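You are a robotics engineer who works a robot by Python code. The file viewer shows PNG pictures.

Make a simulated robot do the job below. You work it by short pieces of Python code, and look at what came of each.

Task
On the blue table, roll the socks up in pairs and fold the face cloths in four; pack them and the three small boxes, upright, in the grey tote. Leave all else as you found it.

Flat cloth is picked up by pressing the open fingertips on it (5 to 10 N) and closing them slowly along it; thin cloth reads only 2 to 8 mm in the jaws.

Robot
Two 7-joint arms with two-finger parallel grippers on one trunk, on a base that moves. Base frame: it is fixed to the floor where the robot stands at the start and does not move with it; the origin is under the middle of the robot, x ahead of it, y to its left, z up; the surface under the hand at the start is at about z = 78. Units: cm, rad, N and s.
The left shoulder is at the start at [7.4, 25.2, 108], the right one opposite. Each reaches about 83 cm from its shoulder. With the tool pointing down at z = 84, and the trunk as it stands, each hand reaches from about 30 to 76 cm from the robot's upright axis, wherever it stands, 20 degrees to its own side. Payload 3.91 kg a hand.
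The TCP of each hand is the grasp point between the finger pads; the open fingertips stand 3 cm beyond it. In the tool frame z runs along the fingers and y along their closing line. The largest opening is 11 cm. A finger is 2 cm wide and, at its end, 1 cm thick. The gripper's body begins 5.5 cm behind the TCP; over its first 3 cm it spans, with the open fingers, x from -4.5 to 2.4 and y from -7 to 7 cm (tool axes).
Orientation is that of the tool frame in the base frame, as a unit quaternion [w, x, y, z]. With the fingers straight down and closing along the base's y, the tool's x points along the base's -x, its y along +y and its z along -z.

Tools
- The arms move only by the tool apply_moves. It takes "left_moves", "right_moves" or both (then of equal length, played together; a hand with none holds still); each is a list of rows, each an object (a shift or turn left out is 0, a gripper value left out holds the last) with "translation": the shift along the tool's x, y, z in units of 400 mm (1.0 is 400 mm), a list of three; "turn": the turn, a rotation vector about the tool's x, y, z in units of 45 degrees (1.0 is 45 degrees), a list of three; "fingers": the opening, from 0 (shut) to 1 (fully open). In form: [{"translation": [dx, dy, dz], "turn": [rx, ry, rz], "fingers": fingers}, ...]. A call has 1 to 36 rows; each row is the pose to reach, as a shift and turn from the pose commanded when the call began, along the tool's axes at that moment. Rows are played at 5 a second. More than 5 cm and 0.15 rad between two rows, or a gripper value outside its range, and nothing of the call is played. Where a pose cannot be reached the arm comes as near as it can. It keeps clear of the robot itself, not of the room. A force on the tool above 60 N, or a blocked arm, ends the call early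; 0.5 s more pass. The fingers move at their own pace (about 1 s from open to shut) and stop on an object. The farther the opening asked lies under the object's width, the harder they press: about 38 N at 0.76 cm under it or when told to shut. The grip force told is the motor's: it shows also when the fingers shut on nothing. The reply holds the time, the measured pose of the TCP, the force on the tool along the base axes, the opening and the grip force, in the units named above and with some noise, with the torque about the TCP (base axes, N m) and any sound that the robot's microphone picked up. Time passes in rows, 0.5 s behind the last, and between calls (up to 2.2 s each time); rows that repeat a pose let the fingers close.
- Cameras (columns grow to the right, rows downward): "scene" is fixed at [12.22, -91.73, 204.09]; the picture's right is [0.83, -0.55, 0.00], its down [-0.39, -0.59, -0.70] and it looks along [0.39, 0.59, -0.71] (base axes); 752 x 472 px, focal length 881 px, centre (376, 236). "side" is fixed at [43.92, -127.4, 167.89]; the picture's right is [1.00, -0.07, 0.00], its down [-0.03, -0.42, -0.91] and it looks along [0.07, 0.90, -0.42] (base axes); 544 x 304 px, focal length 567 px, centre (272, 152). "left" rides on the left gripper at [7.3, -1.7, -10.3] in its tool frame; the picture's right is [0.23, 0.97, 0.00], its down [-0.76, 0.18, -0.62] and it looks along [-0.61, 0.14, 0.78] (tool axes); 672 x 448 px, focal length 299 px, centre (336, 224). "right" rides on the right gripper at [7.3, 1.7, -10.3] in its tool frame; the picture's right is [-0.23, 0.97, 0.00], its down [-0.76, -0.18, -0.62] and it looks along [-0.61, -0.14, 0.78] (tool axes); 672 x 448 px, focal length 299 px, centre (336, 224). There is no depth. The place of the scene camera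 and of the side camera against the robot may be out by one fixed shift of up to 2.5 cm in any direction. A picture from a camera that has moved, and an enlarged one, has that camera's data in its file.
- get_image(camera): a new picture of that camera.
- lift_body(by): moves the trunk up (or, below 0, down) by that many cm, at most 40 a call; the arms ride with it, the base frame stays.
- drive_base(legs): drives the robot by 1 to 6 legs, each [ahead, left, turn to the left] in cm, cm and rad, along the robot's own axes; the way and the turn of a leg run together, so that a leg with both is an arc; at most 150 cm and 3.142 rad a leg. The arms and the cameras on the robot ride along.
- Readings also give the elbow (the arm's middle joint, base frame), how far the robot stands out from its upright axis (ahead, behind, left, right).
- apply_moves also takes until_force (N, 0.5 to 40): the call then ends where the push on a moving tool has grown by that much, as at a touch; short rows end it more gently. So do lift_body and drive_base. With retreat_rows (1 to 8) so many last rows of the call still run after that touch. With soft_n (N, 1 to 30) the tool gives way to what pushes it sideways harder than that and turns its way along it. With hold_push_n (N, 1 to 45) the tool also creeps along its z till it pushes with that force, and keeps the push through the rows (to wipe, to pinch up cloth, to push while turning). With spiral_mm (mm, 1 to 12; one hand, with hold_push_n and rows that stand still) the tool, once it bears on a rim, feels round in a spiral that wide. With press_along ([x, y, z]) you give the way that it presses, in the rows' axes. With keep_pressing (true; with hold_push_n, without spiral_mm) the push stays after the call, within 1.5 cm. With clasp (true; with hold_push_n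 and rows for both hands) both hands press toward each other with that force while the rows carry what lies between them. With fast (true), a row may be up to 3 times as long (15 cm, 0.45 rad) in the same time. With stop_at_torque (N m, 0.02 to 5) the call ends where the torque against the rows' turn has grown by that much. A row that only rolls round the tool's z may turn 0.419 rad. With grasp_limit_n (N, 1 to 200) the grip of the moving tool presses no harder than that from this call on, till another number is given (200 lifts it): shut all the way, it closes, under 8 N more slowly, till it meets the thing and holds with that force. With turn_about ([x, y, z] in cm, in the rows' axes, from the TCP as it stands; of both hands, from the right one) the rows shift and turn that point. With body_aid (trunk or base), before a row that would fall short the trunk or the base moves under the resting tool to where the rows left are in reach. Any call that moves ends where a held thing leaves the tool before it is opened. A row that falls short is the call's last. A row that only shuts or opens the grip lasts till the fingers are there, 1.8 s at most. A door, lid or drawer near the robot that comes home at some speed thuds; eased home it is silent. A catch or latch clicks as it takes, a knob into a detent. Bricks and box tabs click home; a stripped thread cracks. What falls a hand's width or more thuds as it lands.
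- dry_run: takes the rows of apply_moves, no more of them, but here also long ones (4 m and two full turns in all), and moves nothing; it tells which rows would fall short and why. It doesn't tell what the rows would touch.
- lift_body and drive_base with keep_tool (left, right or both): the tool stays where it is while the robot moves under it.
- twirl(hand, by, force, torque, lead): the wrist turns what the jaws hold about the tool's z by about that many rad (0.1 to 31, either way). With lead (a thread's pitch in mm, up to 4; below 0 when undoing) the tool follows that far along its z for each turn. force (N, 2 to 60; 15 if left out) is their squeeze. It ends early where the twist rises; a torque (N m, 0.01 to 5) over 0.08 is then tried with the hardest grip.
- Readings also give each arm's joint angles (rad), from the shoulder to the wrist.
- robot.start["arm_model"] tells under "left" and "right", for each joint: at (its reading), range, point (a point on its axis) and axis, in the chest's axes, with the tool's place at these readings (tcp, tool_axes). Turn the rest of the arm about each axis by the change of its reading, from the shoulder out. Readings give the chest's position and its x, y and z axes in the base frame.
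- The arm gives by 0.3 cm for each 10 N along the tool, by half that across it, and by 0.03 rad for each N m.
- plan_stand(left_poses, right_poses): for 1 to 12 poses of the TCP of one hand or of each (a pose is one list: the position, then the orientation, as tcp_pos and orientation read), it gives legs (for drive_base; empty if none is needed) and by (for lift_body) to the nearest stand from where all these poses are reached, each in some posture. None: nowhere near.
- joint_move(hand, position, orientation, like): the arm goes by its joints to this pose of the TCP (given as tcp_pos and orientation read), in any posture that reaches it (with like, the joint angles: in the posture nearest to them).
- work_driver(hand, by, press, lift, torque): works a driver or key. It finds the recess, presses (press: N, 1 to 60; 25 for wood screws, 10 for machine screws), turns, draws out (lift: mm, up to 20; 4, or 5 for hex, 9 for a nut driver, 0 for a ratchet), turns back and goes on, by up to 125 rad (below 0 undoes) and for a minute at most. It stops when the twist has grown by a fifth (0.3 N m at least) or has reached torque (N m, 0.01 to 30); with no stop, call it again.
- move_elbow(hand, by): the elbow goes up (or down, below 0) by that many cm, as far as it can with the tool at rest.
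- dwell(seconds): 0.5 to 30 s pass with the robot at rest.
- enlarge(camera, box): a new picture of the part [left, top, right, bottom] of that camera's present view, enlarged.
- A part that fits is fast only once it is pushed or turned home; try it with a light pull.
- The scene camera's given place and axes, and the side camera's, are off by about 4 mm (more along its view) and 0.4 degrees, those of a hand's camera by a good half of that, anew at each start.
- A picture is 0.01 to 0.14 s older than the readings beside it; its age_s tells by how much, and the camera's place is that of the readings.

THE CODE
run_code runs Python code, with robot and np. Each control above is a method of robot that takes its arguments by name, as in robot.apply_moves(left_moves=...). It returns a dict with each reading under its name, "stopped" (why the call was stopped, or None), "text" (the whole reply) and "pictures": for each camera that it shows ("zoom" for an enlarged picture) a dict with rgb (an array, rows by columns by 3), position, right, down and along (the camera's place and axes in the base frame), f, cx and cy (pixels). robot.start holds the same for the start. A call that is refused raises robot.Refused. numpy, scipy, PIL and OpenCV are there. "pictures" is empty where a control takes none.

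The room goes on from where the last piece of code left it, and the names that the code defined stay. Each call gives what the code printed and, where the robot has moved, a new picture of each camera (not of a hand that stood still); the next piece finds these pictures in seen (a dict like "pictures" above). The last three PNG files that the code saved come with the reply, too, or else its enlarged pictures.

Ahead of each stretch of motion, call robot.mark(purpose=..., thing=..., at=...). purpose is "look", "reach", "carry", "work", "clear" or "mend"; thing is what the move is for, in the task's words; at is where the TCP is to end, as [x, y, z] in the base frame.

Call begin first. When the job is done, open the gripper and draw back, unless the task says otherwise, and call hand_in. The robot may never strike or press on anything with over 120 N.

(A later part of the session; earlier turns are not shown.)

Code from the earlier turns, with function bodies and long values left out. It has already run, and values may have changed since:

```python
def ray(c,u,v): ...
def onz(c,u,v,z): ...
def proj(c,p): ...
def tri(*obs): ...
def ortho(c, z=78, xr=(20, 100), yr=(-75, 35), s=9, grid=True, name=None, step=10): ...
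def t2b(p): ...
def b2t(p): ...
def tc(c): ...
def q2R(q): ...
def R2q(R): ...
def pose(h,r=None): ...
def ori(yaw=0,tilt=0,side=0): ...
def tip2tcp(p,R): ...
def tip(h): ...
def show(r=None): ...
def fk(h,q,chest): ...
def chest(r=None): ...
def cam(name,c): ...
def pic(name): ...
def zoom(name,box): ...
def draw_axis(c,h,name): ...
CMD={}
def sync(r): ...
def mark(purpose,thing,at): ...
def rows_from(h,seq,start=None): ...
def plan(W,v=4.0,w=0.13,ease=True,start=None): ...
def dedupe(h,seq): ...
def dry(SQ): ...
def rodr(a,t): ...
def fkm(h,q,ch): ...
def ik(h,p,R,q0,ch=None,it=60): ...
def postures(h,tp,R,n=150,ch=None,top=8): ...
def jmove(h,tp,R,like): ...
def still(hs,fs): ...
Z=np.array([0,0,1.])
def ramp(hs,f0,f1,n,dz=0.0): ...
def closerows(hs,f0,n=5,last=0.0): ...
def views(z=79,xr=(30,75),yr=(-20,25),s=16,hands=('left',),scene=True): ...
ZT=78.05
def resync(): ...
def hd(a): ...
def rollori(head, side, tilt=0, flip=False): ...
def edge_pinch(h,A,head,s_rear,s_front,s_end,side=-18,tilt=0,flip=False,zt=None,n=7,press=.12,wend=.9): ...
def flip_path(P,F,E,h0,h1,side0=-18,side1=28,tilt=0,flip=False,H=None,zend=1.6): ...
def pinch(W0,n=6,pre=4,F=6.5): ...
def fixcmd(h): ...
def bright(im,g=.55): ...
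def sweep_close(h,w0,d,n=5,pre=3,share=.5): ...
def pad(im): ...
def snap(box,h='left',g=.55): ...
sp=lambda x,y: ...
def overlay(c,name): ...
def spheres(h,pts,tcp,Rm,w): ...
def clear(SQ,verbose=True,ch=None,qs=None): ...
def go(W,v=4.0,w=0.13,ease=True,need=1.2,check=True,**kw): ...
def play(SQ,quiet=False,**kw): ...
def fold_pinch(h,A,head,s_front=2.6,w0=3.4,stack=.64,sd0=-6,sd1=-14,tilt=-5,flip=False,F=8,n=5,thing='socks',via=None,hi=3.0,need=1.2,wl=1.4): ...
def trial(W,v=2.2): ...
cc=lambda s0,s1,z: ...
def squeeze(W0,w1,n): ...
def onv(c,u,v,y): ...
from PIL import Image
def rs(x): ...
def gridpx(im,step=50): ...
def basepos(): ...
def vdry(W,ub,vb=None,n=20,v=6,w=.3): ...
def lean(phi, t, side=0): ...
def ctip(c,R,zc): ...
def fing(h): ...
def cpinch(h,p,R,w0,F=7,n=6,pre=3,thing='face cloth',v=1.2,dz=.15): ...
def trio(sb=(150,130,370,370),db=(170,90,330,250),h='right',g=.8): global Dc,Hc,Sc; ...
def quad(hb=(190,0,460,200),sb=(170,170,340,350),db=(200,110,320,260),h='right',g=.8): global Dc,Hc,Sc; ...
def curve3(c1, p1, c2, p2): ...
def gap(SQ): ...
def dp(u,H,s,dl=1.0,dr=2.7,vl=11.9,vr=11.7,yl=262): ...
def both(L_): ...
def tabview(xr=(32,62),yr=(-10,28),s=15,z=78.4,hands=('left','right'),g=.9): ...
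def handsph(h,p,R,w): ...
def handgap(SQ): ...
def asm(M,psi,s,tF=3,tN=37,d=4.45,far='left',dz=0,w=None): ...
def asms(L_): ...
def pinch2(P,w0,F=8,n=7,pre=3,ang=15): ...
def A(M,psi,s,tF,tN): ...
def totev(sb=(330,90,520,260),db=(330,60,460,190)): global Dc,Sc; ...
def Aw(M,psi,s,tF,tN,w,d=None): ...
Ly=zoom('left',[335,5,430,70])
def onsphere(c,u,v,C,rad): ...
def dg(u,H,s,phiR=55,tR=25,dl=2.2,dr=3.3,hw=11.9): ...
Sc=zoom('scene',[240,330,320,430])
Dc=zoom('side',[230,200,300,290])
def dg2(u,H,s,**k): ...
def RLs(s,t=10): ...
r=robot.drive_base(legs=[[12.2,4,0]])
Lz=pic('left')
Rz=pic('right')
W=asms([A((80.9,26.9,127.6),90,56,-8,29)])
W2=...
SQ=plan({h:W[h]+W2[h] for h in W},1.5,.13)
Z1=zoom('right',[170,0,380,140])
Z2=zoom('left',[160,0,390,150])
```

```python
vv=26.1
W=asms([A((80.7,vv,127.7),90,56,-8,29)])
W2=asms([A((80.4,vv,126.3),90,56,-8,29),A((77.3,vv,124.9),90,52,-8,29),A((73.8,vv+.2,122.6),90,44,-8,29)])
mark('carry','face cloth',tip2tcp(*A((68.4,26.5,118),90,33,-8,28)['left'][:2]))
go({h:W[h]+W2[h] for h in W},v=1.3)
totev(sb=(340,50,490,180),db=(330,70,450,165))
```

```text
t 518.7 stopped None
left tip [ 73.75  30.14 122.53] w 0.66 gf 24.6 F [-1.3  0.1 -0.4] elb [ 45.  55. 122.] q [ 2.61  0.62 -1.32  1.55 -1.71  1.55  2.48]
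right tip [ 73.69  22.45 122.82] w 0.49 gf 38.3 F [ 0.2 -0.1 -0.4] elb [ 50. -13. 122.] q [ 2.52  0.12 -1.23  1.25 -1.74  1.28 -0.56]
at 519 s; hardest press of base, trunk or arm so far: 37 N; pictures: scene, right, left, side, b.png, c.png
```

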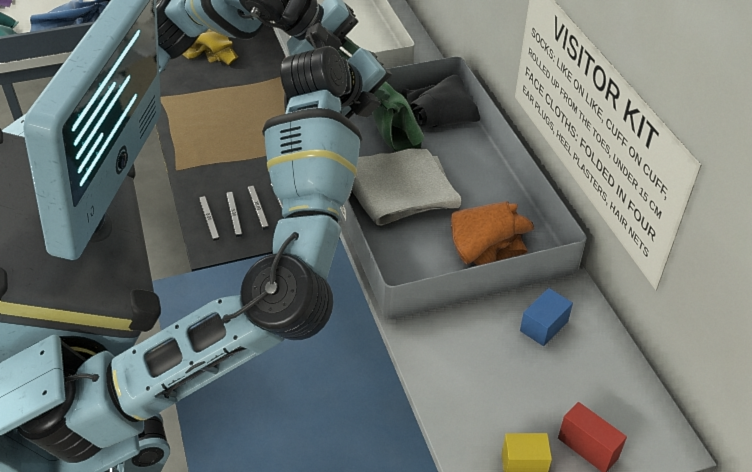

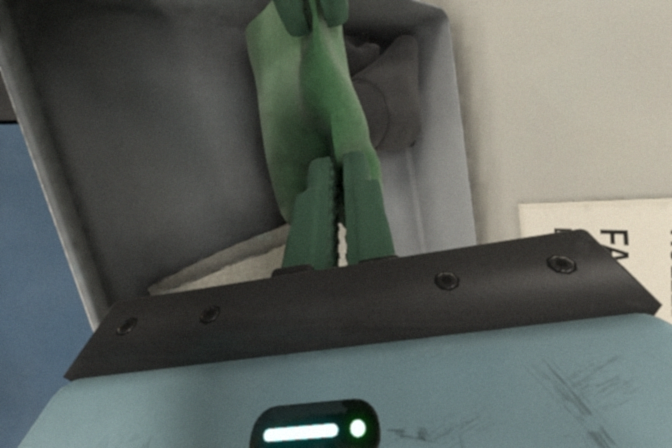

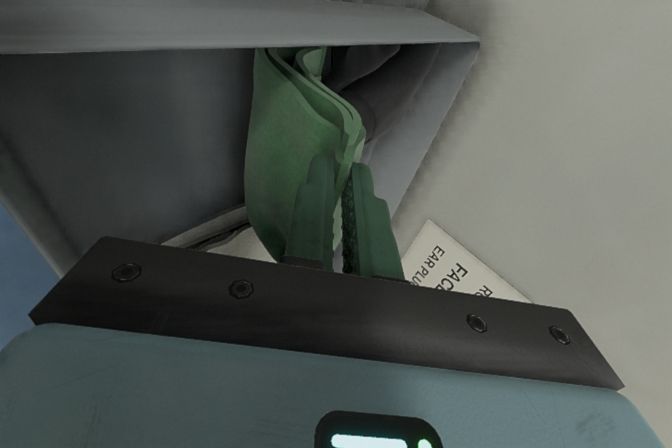

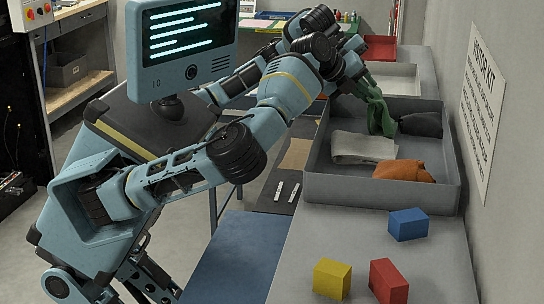

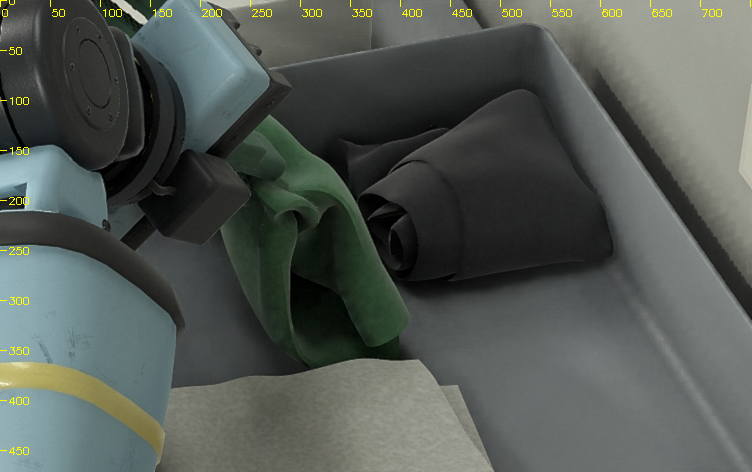

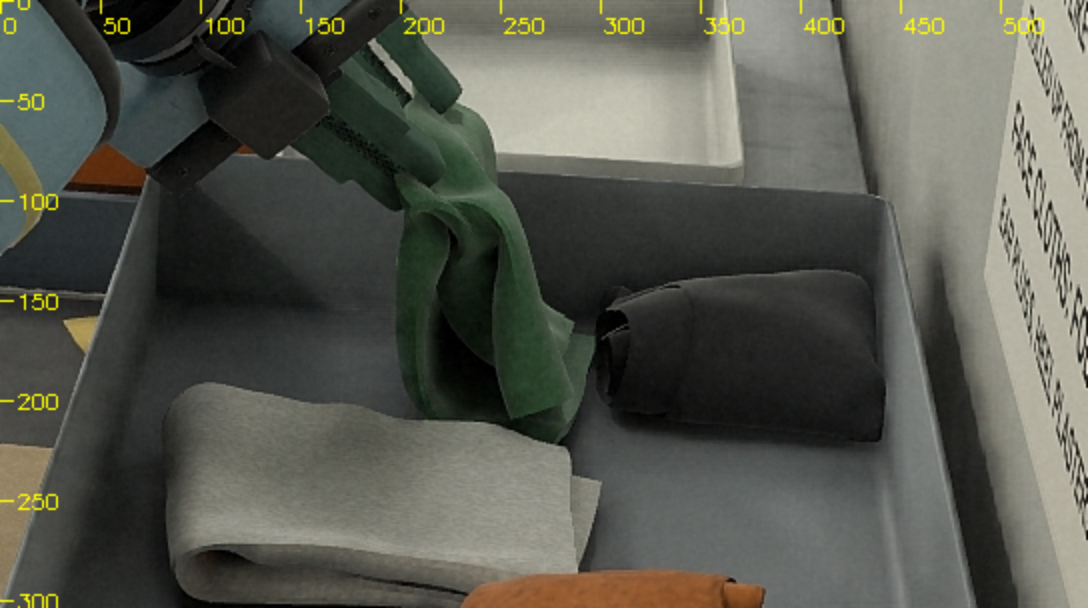

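```python
W2=asms([A((73.2,26.3,121.2),90,42,-8,29),A((71,26.4,119.8),90,37,-8,28),A((68.8,26.5,117.9),90,33,-8,27)])
SQ=plan(W2,1.3,.13);clear(SQ)
go(W2,v=1.3)
totev(sb=(330,60,480,180),db=(325,80,435,165))
```

```text
clearance (3.4, 'left', 2, 'body', 'toteF', [61.0, 34.0, 122.0]) end q [ 2.58  0.67 -1.31  1.68 -1.56  1.65  2.57]
  clearance (2.1, 'right', 3, 'body', 'toteF', [61.0, 16.0, 121.0]) end q [ 2.49  0.14 -1.23  1.38 -1.65  1.39 -0.4 ]
t 520.9 stopped None
left tip [ 68.75  30.37 117.81] w 0.66 gf 23.9 F [-0.9  0.  -0.1] elb [ 44.  57. 121.] q [ 2.6   0.67 -1.33  1.68 -1.56  1.64  2.57]
right tip [ 68.75  22.64 118.05] w 0.49 gf 37.5 F [ 0.1  0.  -0.2] elb [ 50. -14. 121.] q [ 2.49  0.14 -1.23  1.38 -1.65  1.4  -0.4 ]
at 521 s; hardest press of base, trunk or arm so far: 37 N; pictures: scene, right, left, side, b.png, c.png
```

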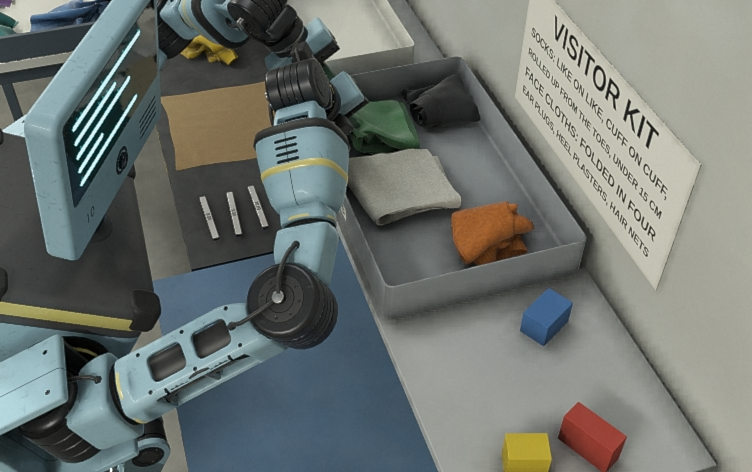

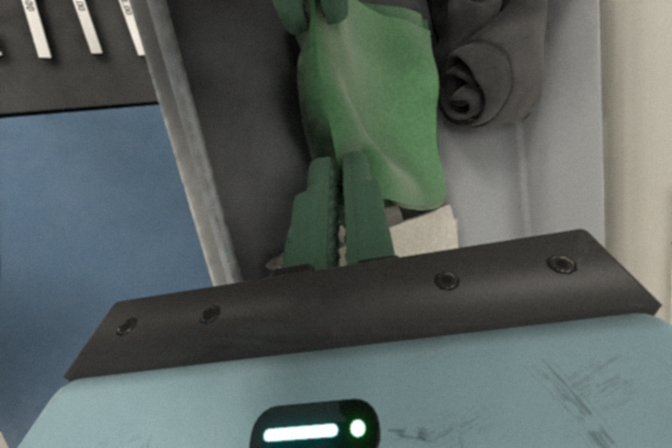

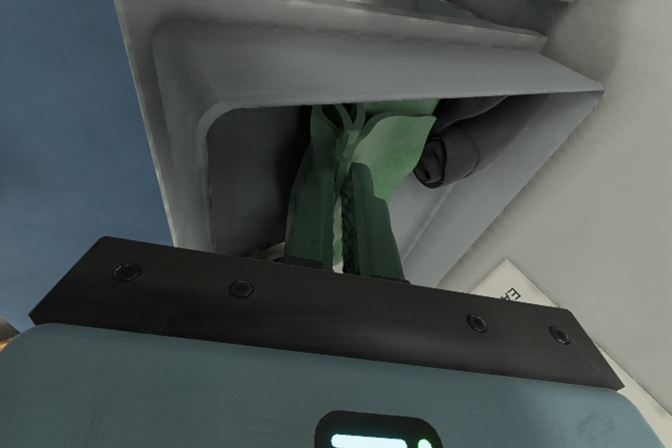

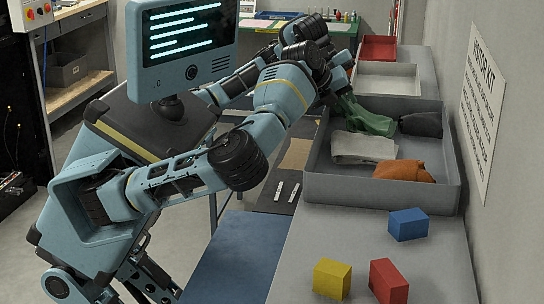

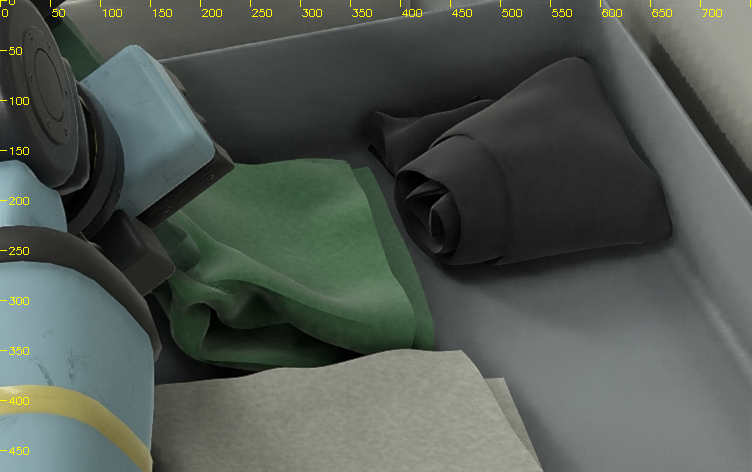

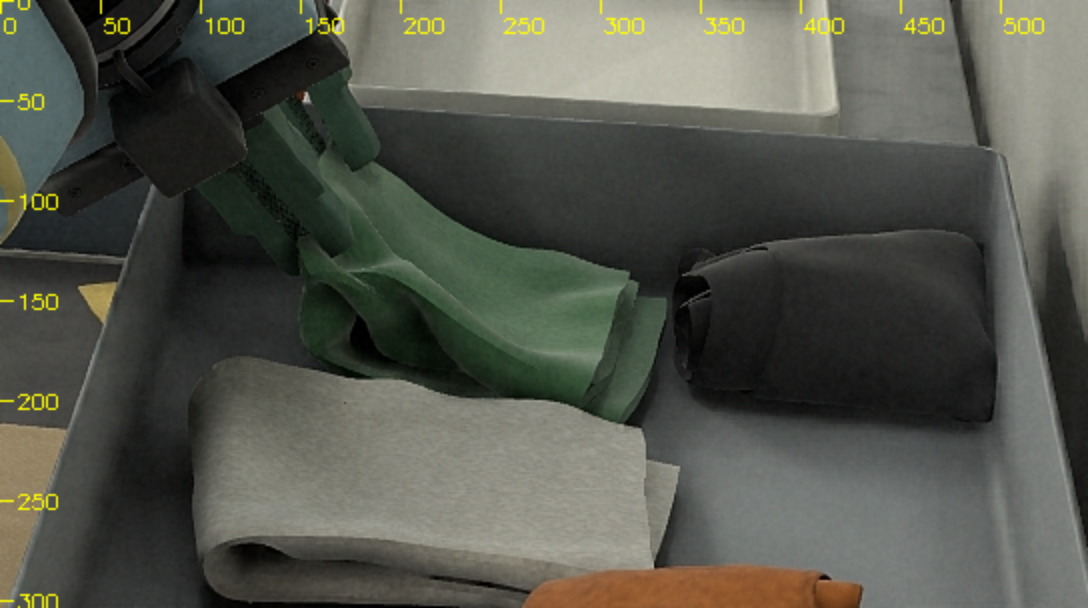

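```python
W=asms([Aw((68.7,26.5,118.2),90,33,-8,27,2.0),Aw((68.3,26.4,119.3),90,33,-8,27,3.0),Aw((66.5,24.5,125),90,33,-8,27,3.4,5.5)])
SQ=plan(W,1.8,.13);clear(SQ)
mark('clear','face cloth',tip2tcp(*W['left'][-1][:2]))
go(W,v=1.8,need=1.0)
totev(sb=(315,70,475,200),db=(320,90,430,170))
L=pic('left');Rr=pic('right');Image.fromarray(bright(np.hstack([ortho(c_,z=113.4,xr=(60,92),yr=(2,38),s=18,step=2) for c_ in (L,Rr)]),.7)).save('a.png')
```

```text
clearance (4.3, 'left', 0, 'body', 'toteL', [58.0, 34.0, 121.0]) end q [ 2.72  0.6  -1.28  1.53 -1.48  1.76  2.53]
  clearance (2.7, 'right', 0, 'body', 'toteF', [64.0, 15.0, 121.0]) end q [ 2.6   0.18 -1.15  1.33 -1.55  1.51 -0.45]
t 522.8 stopped None
left tip [ 66.47  29.99 124.92] w 3.36 gf 0.0 F [-1.4 -0.3  0. ] elb [ 43.  55. 125.] q [ 2.71  0.6  -1.27  1.53 -1.49  1.77  2.53]
right tip [ 66.44  18.93 125.19] w 3.39 gf 0.1 F [ 0.1 -0.1 -0.1] elb [ 48. -15. 124.] q [ 2.6   0.18 -1.15  1.34 -1.56  1.52 -0.44]
at 523 s; hardest press of base, trunk or arm so far: 37 N; pictures: scene, right, left, side, b.png, c.png, a.png
```

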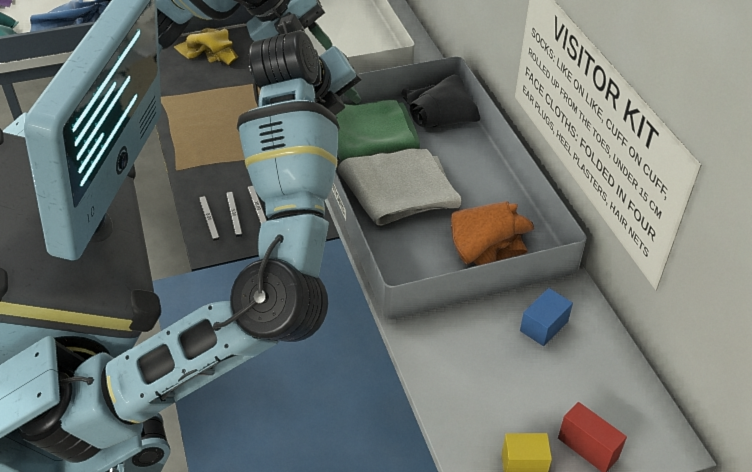

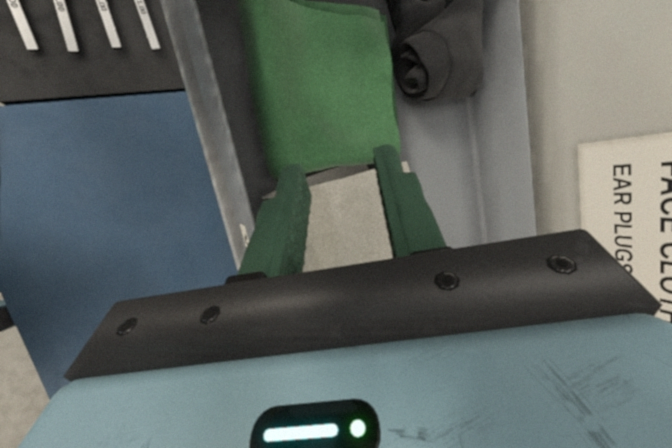

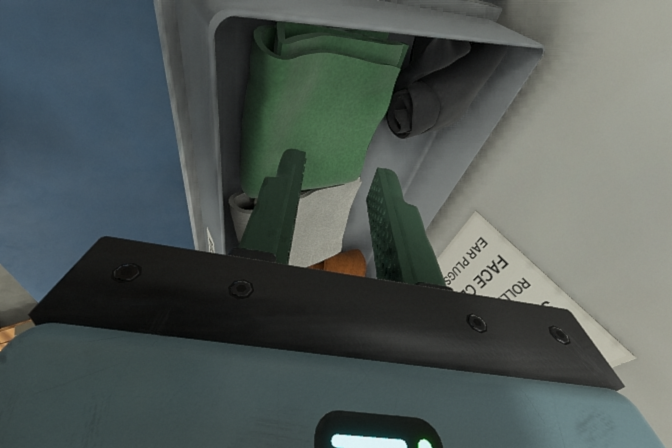

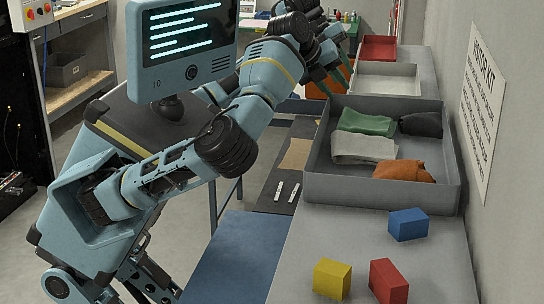

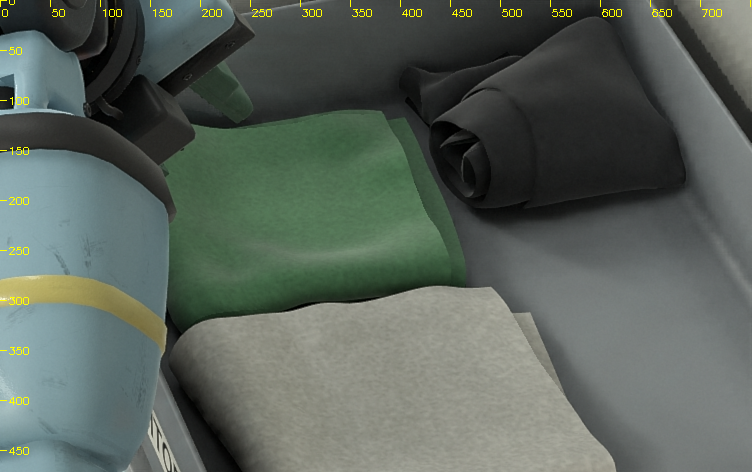

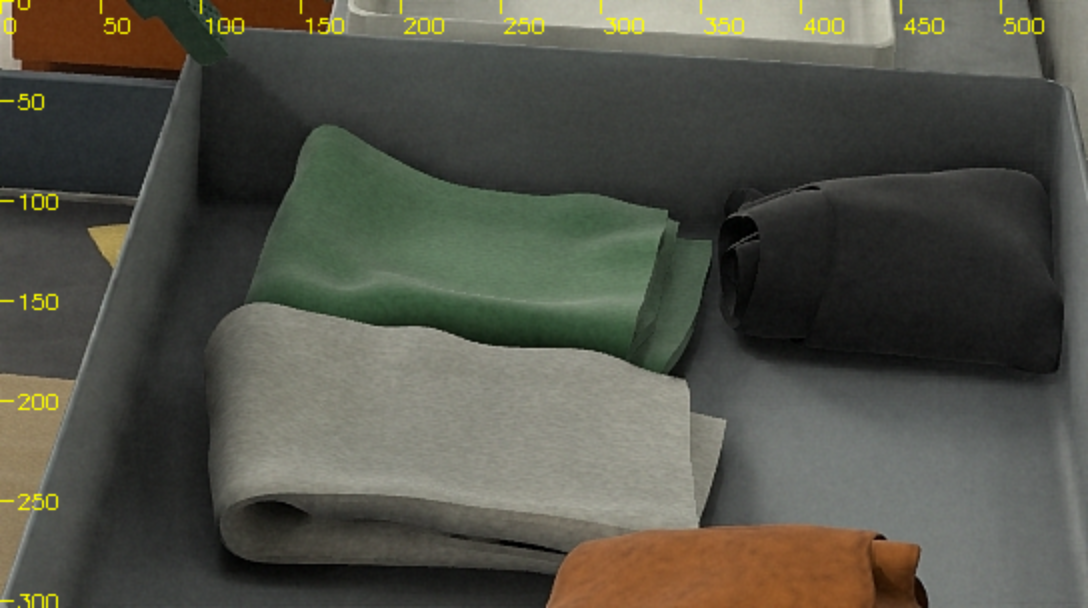

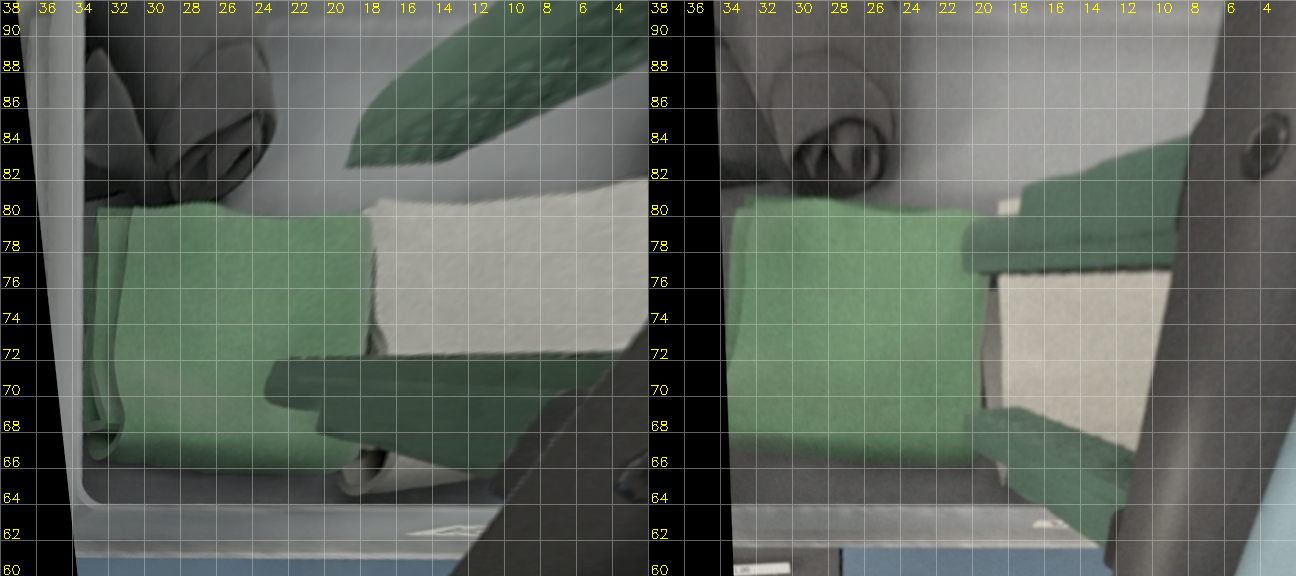

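```python
mark('reach','face cloth',tip2tcp(np.array((73,-19,88)),lean(-5,58)))
r=robot.drive_base(legs=[[-11.8,-4,0]]);sync(r);print(basepos(),r['stopped'],tip('left'),tip('right'))
W={'left':[((51,27,120),ori(225,-25,20),3.4),((50,29,108),lean(-15,55),3.4),((50,29,102),lean(-55,76),3.4)],
   'right':[((51,2,116),ori(235,-35,25),4),((55,-12,97),lean(10,55),4),((72,-19,88),lean(-5,60),4)]}
SQ=plan(W,4.2,.145);clear(SQ);dry(SQ);print(handgap(SQ).min())
go(W,v=4.2,w=.145,need=2)
Ly2=zoom('left',[315,15,435,95]);Rr=pic('right')
Image.fromarray(np.hstack([gridpx(bright(Ly2['rgb'],.8)),gridpx(bright(Rr['rgb'],.8))])).save('b.png')
```

```text
(array([0.13657515, 9.43360733]), np.float64(-0.4720013817153763)) None [ 54.74332968  26.08757302 124.88178467] [ 54.69171683  15.03855436 125.1527437 ]
  clearance (10.3, 'left', 19, 'body', 'shelf', [51.0, 39.0, 106.0]) end q [ 2.07  1.44 -1.53  2.28 -1.14  0.27 -0.45]
  clearance (4.7, 'right', 17, 'cam', 'shelf', [59.0, -19.0, 103.0]) end q [ 1.83  0.85 -1.43  1.72 -2.75  1.01  1.27]
20 rows: every row is in reach
6.3
t 529.2 stopped None
left tip [ 49.93  29.01 102.02] w 3.36 gf 0.0 F [ 0.1 -0.8 -0.8] elb [ 15.  67. 107.] q [ 2.03  1.44 -1.48  2.28 -1.14  0.28 -0.46]
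right tip [ 71.89 -18.94  87.99] w 4.09 gf 0.1 F [0.4 0.5 0. ] elb [ 31. -39. 101.] q [ 1.82  0.84 -1.42  1.72 -2.74  1.02  1.26]
at 529 s; hardest press of base, trunk or arm so far: 37 N; pictures: scene, right, left, side, b.png
```

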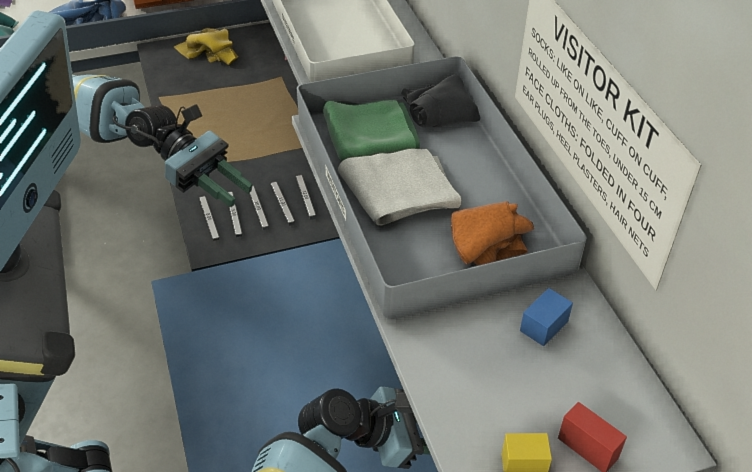

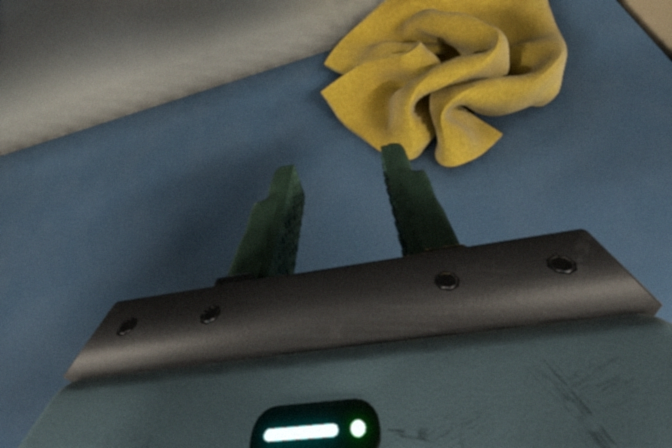

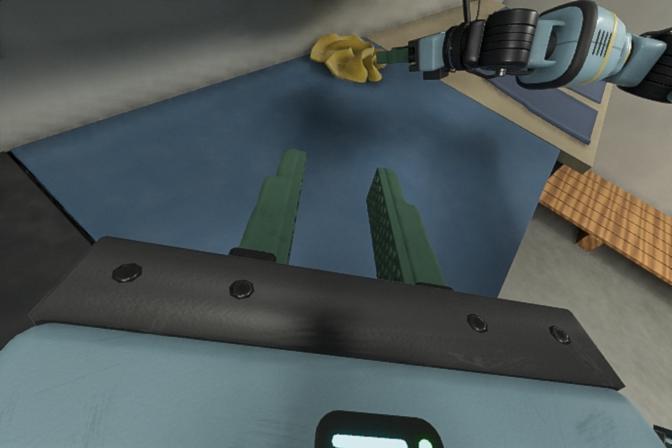

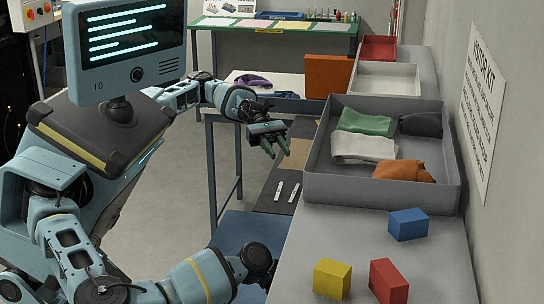

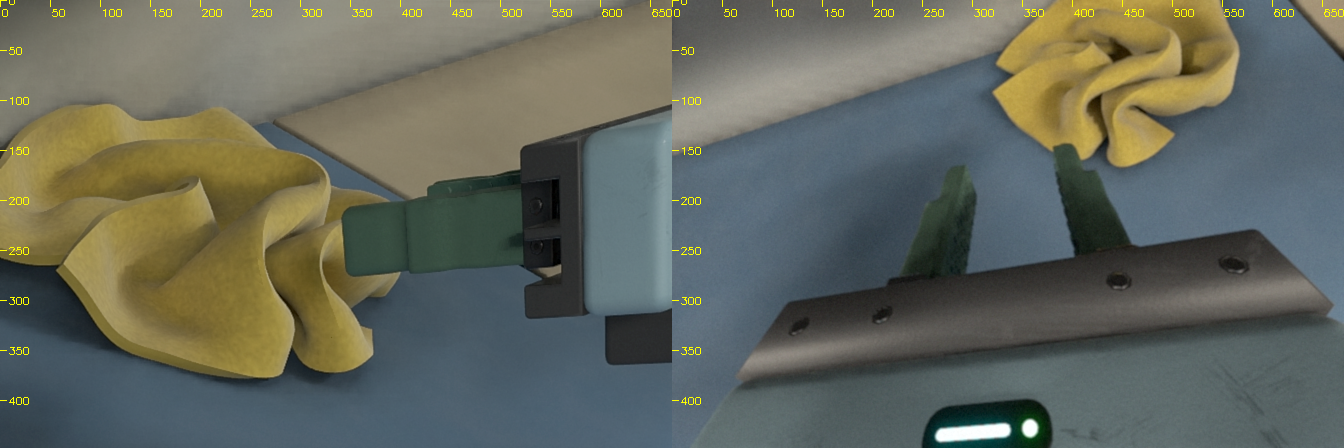

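```python
Ry2=zoom('right',[305,10,545,175]);Ly2=zoom('left',[303,25,393,90])
Image.fromarray(np.hstack([gridpx(bright(Ly2['rgb'],.8)),gridpx(bright(Ry2['rgb'],.8))])).save('b.png')
print(tri((Ly,163,262),(Rr,320,92)),tri((Ly,60,228),(Rr,324,65)),tri((Ly,558,362),(Rr,502,134)))
```

```text
(array([ 84.46, -18.57,  80.85]), array([0.31, 0.31])) (array([ 89.4 , -19.46,  79.26]), array([0.27, 0.27])) (array([ 76.5 , -31.79,  78.86]), array([0.4, 0.4]))
at 529 s; hardest press of base, trunk or arm so far: 37 N; pictures: b.png
```

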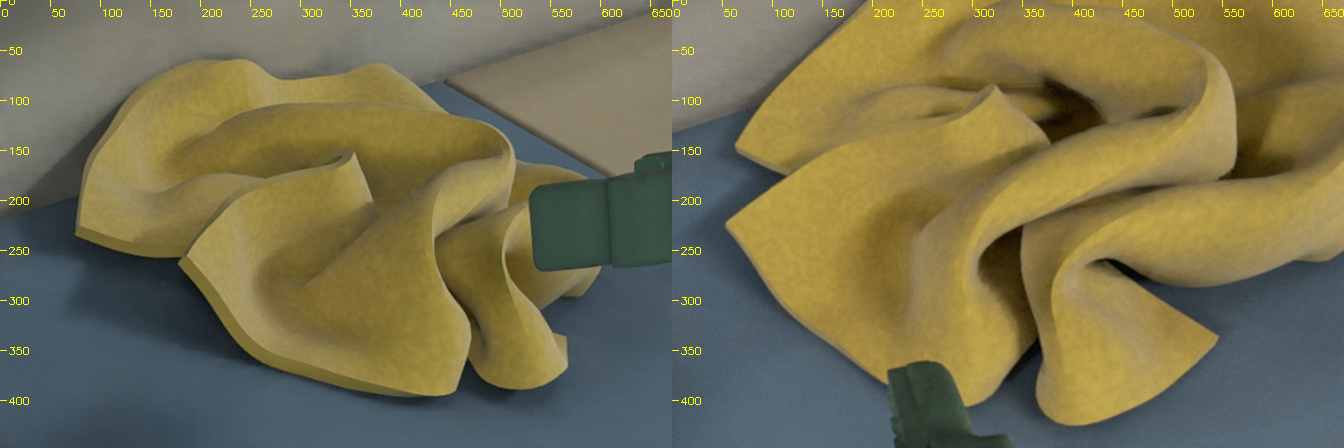

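```python
print(tri((Ly2,567,336),(Ry2,546,338)),onz(Ry2,546,338,78.4))
print('front bend',tri((Ly2,520,388),(Ry2,410,425)),'standing',tri((Ly2,505,255),(Ry2,385,290)))
o=[bright(ortho(c_,z=78.4,xr=(70,86),yr=(-38,-20),s=36,step=2),.8) for c_ in (Ry2,)]
Image.fromarray(np.hstack(o)).save('v.png')
```

```text
(array([ 76.49, -31.76,  78.92]), array([0.32, 0.32])) [ 77.16661913 -32.05517703  78.4       ]
front bend (array([ 75.39, -27.4 ,  78.52]), array([0.09, 0.09])) standing (array([ 77.26, -26.76,  82.5 ]), array([0.17, 0.17]))
at 529 s; hardest press of base, trunk or arm so far: 37 N; pictures: v.png
```

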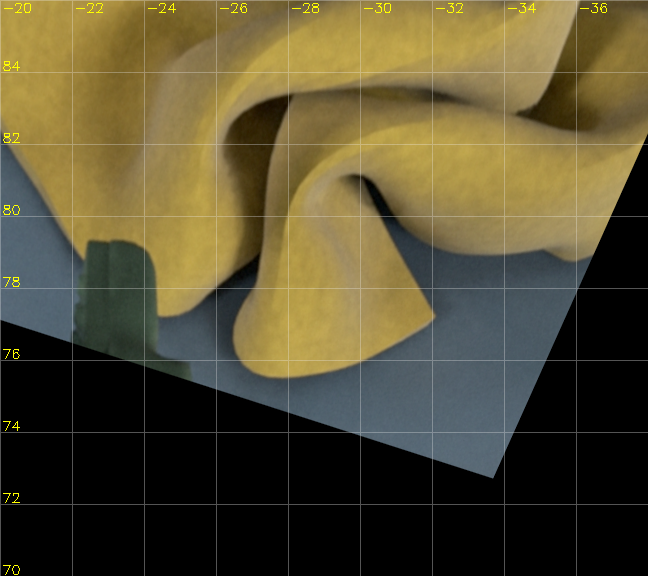

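```python
R=lean(-16,57);pY=ctip((84.0,-19.9),R,ZT+.35);print(pY)
W={'right':[(pY-hd(-16)*4+Z*6.5,R,3.9),(pY+Z*3.4,R,3.9)]}
SQ=plan({'right':W['right']+[(pY-Z*.4,R,3.9)]},3);clear(SQ);dry(SQ)
resync();mark('reach','face cloth',tip2tcp(pY,R))
go(W,v=3,need=1.2)
Rz=zoom('right',[220,70,460,230]);Lg=zoom('left',[295,25,385,90]);Image.fromarray(np.hstack([gridpx(bright(Rz['rgb'],.6)),gridpx(bright(Lg['rgb'],.7))])).save('a.png')
```

```text
[ 84.52354064 -20.05012286  79.23867057]
  clearance (1.6, 'right', 7, 'body', 'table', [76.0, -15.0, 80.0]) end q [ 1.8   0.34 -1.43  0.76 -2.72  0.73  1.2 ]
8 rows: every row is in reach
t 530.9 stopped None
right tip [ 84.54 -20.09  82.71] w 4.09 gf 0.1 F [0.7 0.6 0.1] elb [ 38. -26.  99.] q [ 1.84  0.39 -1.41  0.85 -2.69  0.81  1.16]
at 531 s; hardest press of base, trunk or arm so far: 37 N; pictures: scene, right, side, a.png
```

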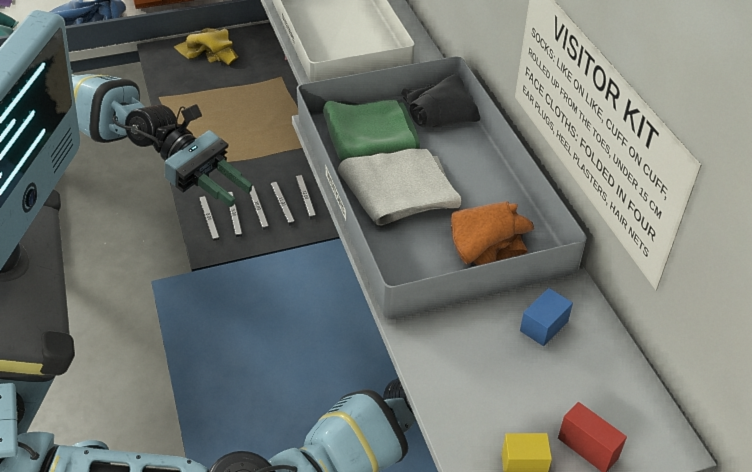

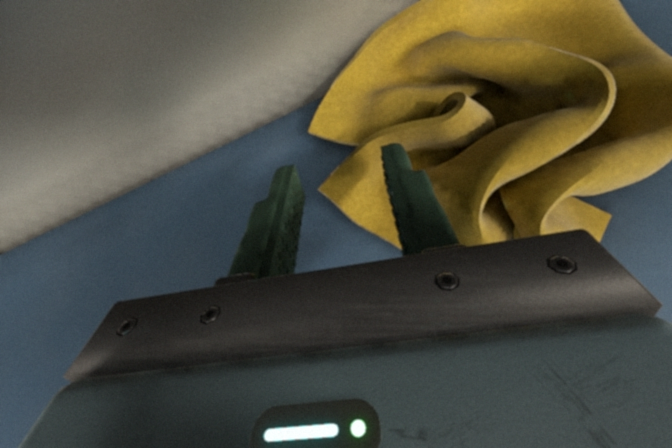

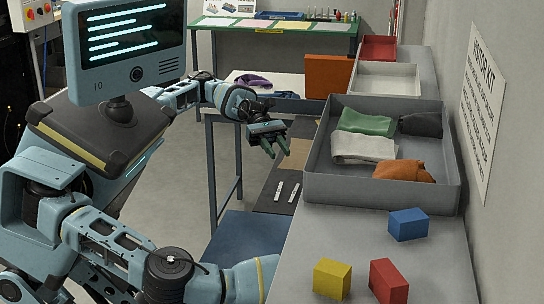

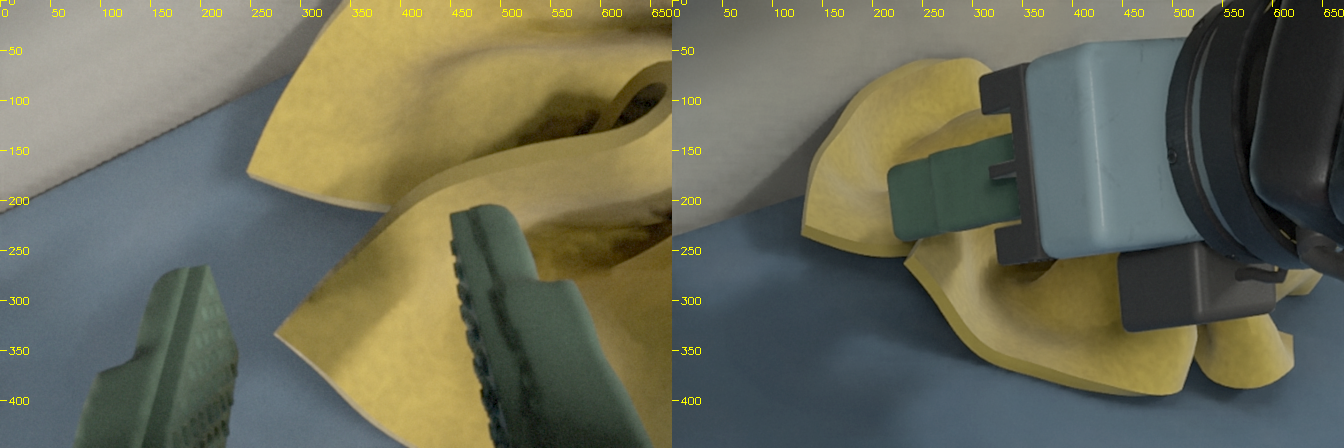

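```python
print(tri((Rz,274,335),(Ry2,53,226)),tri((Rz,274,335),(Lg,232,262)))
go({'right':[(pY+np.array([.1,0,.25]),R,None)]},v=1.2,need=.3)
Rz=zoom('right',[220,70,460,230]);Lg=zoom('left',[295,25,385,90]);Image.fromarray(np.hstack([gridpx(bright(Rz['rgb'],.6)),gridpx(bright(Lg['rgb'],.7))])).save('a.png')
```

```text
(array([ 85.77, -18.58,  79.86]), array([0.07, 0.07])) (array([ 84.96, -18.82,  80.59]), array([0.39, 0.39]))
t 532.2 stopped None
right tip [ 84.65 -20.16  79.52] w 4.09 gf 0.1 F [0.4 0.6 0.1] elb [ 38. -24.  98.] q [ 1.8   0.35 -1.42  0.77 -2.73  0.74  1.19]
at 532 s; hardest press of base, trunk or arm so far: 37 N; pictures: scene, right, side, a.png
```

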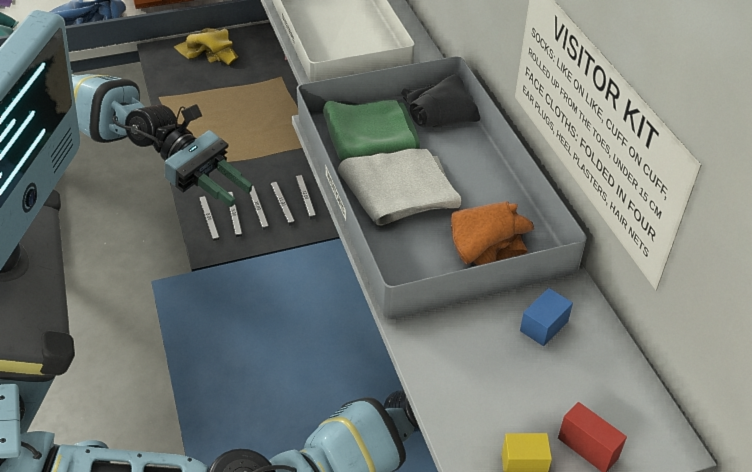

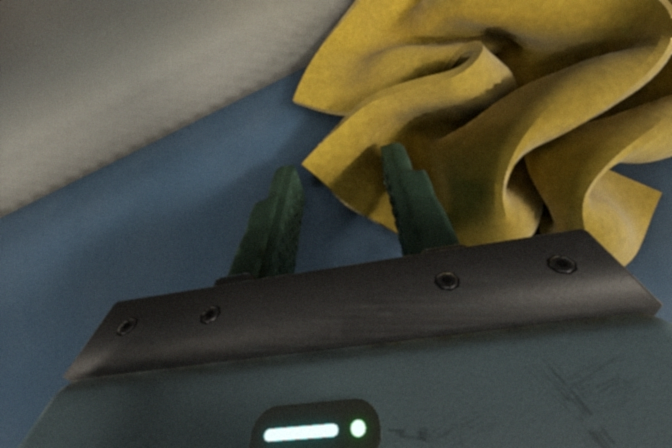

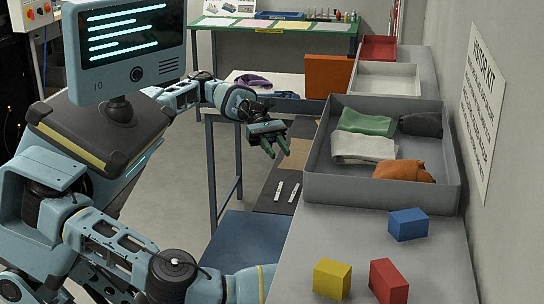

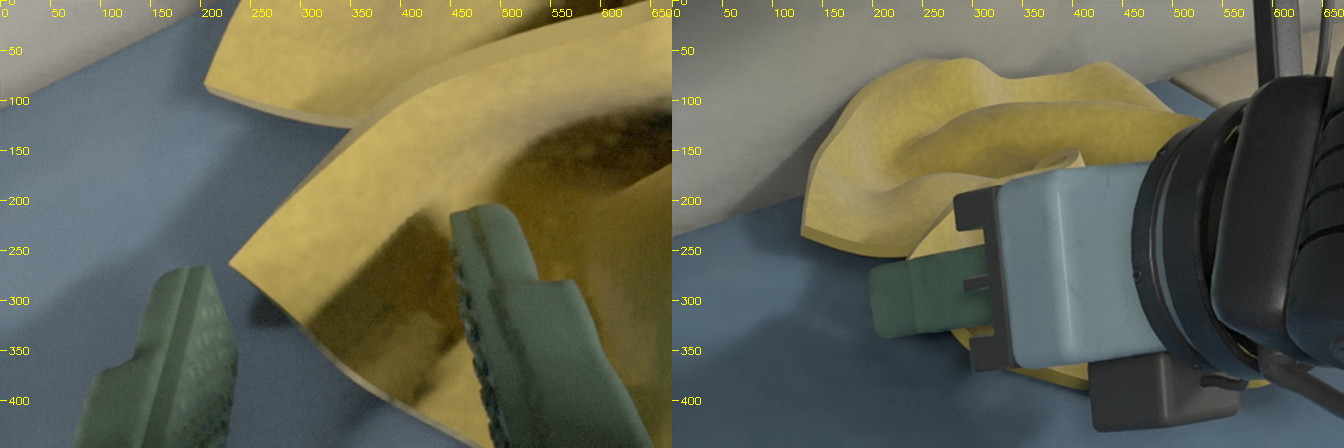

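```python
pY2=pY+hd(-16)*1.15
go({'right':[(pY2+Z*.15,R,None)]},v=1.0,need=.3,quiet=True)
Rz=zoom('right',[220,70,460,230]);A0=gridpx(bright(Rz['rgb'],.6))
Image.fromarray(A0).save('a.png')
```

```text
at 533 s; hardest press of base, trunk or arm so far: 37 N; pictures: scene, right, side, a.png
```

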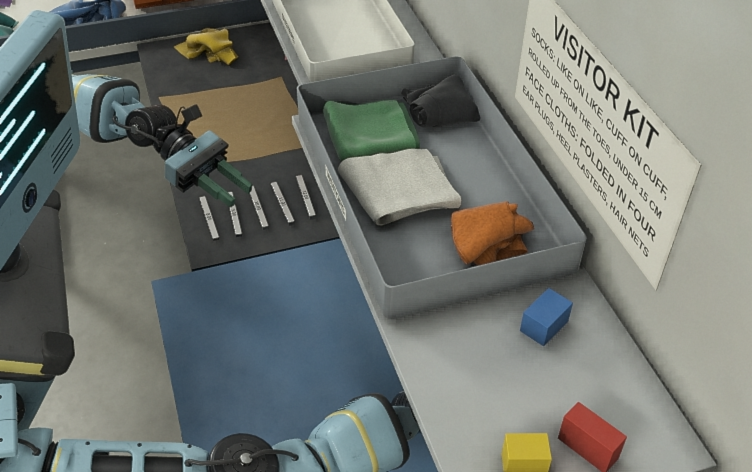

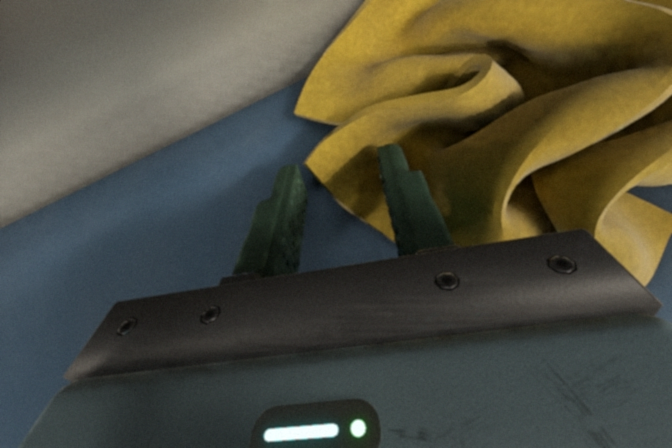

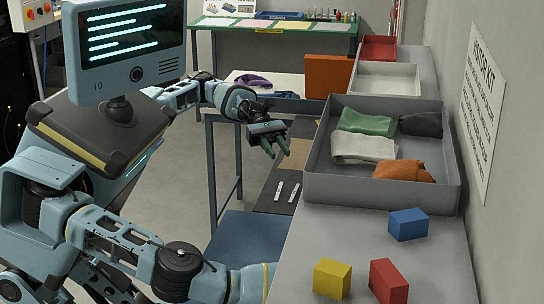

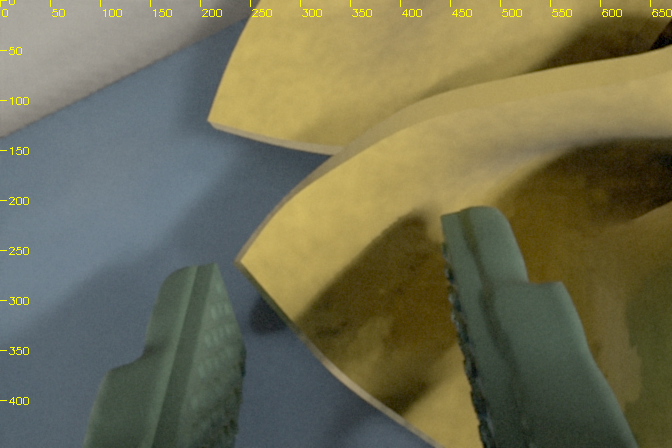

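```python
h='right';mark('work','face cloth',CMD[h][0])
seq=[(CMD[h][0],CMD[h][1],None)]*3+closerows([h],3.9,6)[h];seq+=[seq[-2]]
r=play({h:seq},hold_push_n=5,press_along=CMD[h][1].inv().apply([0,0,-1]).tolist());fixcmd(h)
Rz=zoom('right',[220,70,460,230]);Lg=zoom('left',[295,25,385,90]);Image.fromarray(np.hstack([gridpx(bright(Rz['rgb'],.6)),gridpx(bright(Lg['rgb'],.7))])).save('a.png')
```

```text
t 537.2 stopped None
right tip [ 85.67 -20.43  79.19] w 0.28 gf 31.4 F [0.1 0.  5.2] elb [ 39. -22.  99.] q [ 1.83  0.29 -1.51  0.62 -2.64  0.66  1.18]
at 539 s; hardest press of base, trunk or arm so far: 37 N; pictures: scene, right, side, a.png
```

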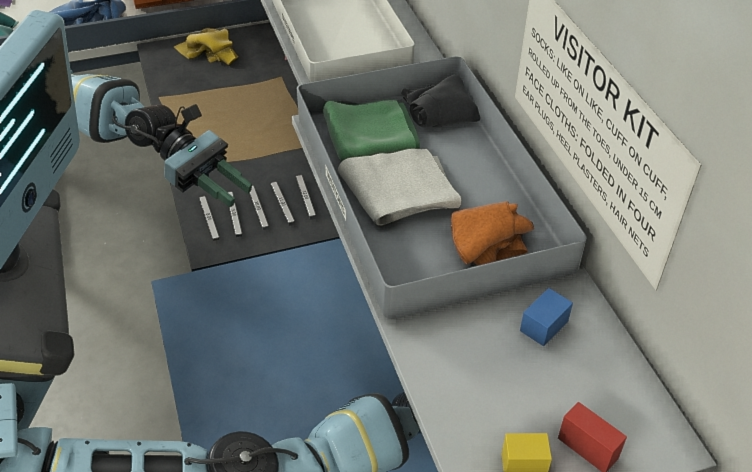

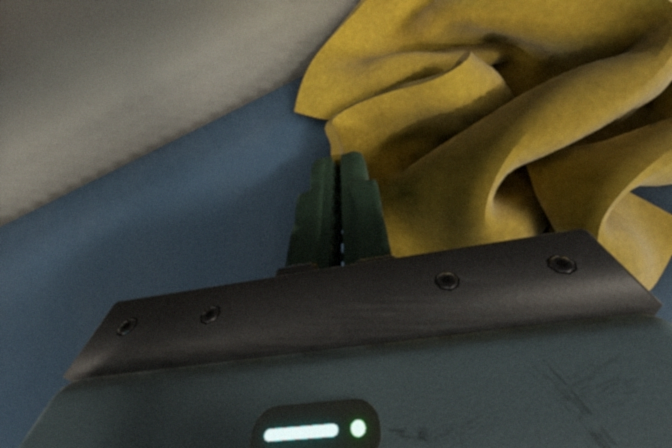

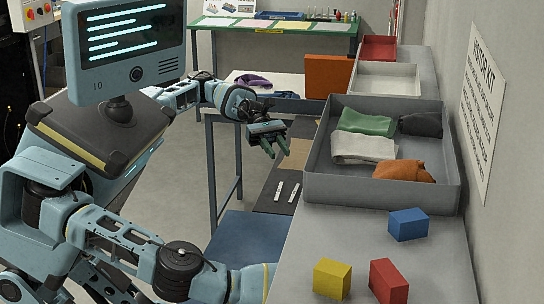

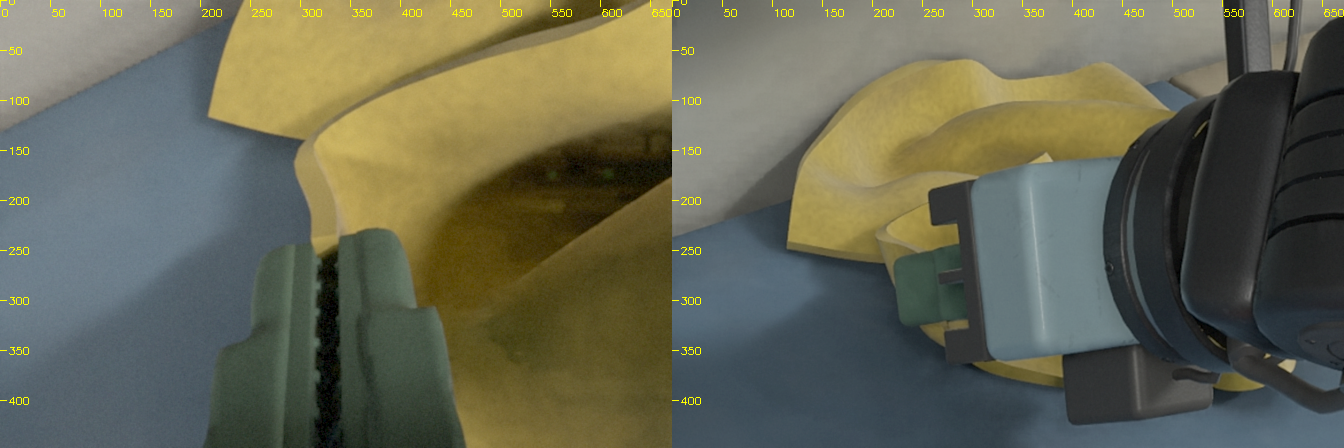

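```python
R=CMD['right'][1]
W={'right':[((83.5,-19.5,83.5),R,None),((63,-10,89),lean(-12,57),None),((52,-1,101),lean(-18,52),None),((49,4,120),lean(-28,42),None)],
   'left':[((50,29,102),lean(-56,76),3.2),((49.5,29,102.3),lean(-62,78),3.2),((49,28.5,102.7),lean(-69,80),3.2),((48.5,28,103),lean(-74,82),3.2)]}
SQ=plan(W,3.6);clear(SQ);dry(SQ);print(handgap(SQ).min())
mark('carry','face cloth',tip2tcp(*W['right'][-1][:2]))
go(W,v=3.6,need=1.5)
r=robot.dwell(seconds=3);sync(r)
quad(hb=(230,0,500,200),sb=(170,180,350,400),db=(200,120,320,290),h='left',g=.8)
```

```text
clearance (3.7, 'right', 0, 'body', 'table', [76.0, -15.0, 82.0]) end q [ 2.81  0.18 -1.45  1.62 -1.59  2.01  1.8 ]
  clearance (8.7, 'left', 18, 'body', 'shelf', [53.0, 38.0, 107.0]) end q [ 1.78  1.36 -1.24  2.08 -0.36  0.6  -1.31]
20 rows: every row is in reach
18.5
t 544.0 stopped None
right tip [ 48.84   4.09 119.73] w 0.24 gf 30.9 F [ 0.3  0.2 -0.4] elb [ 33. -19. 129.] q [ 2.81  0.18 -1.46  1.63 -1.59  2.    1.81]
left tip [ 48.48  27.97 103.03] w 3.36 gf 0.1 F [ 0.9 -0.8 -0.8] elb [ 17.  67. 105.] q [ 1.78  1.36 -1.24  2.08 -0.36  0.6  -1.31]
at 549 s; hardest press of base, trunk or arm so far: 37 N; pictures: scene, right, left, side, a.png, b.png, c.png
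```

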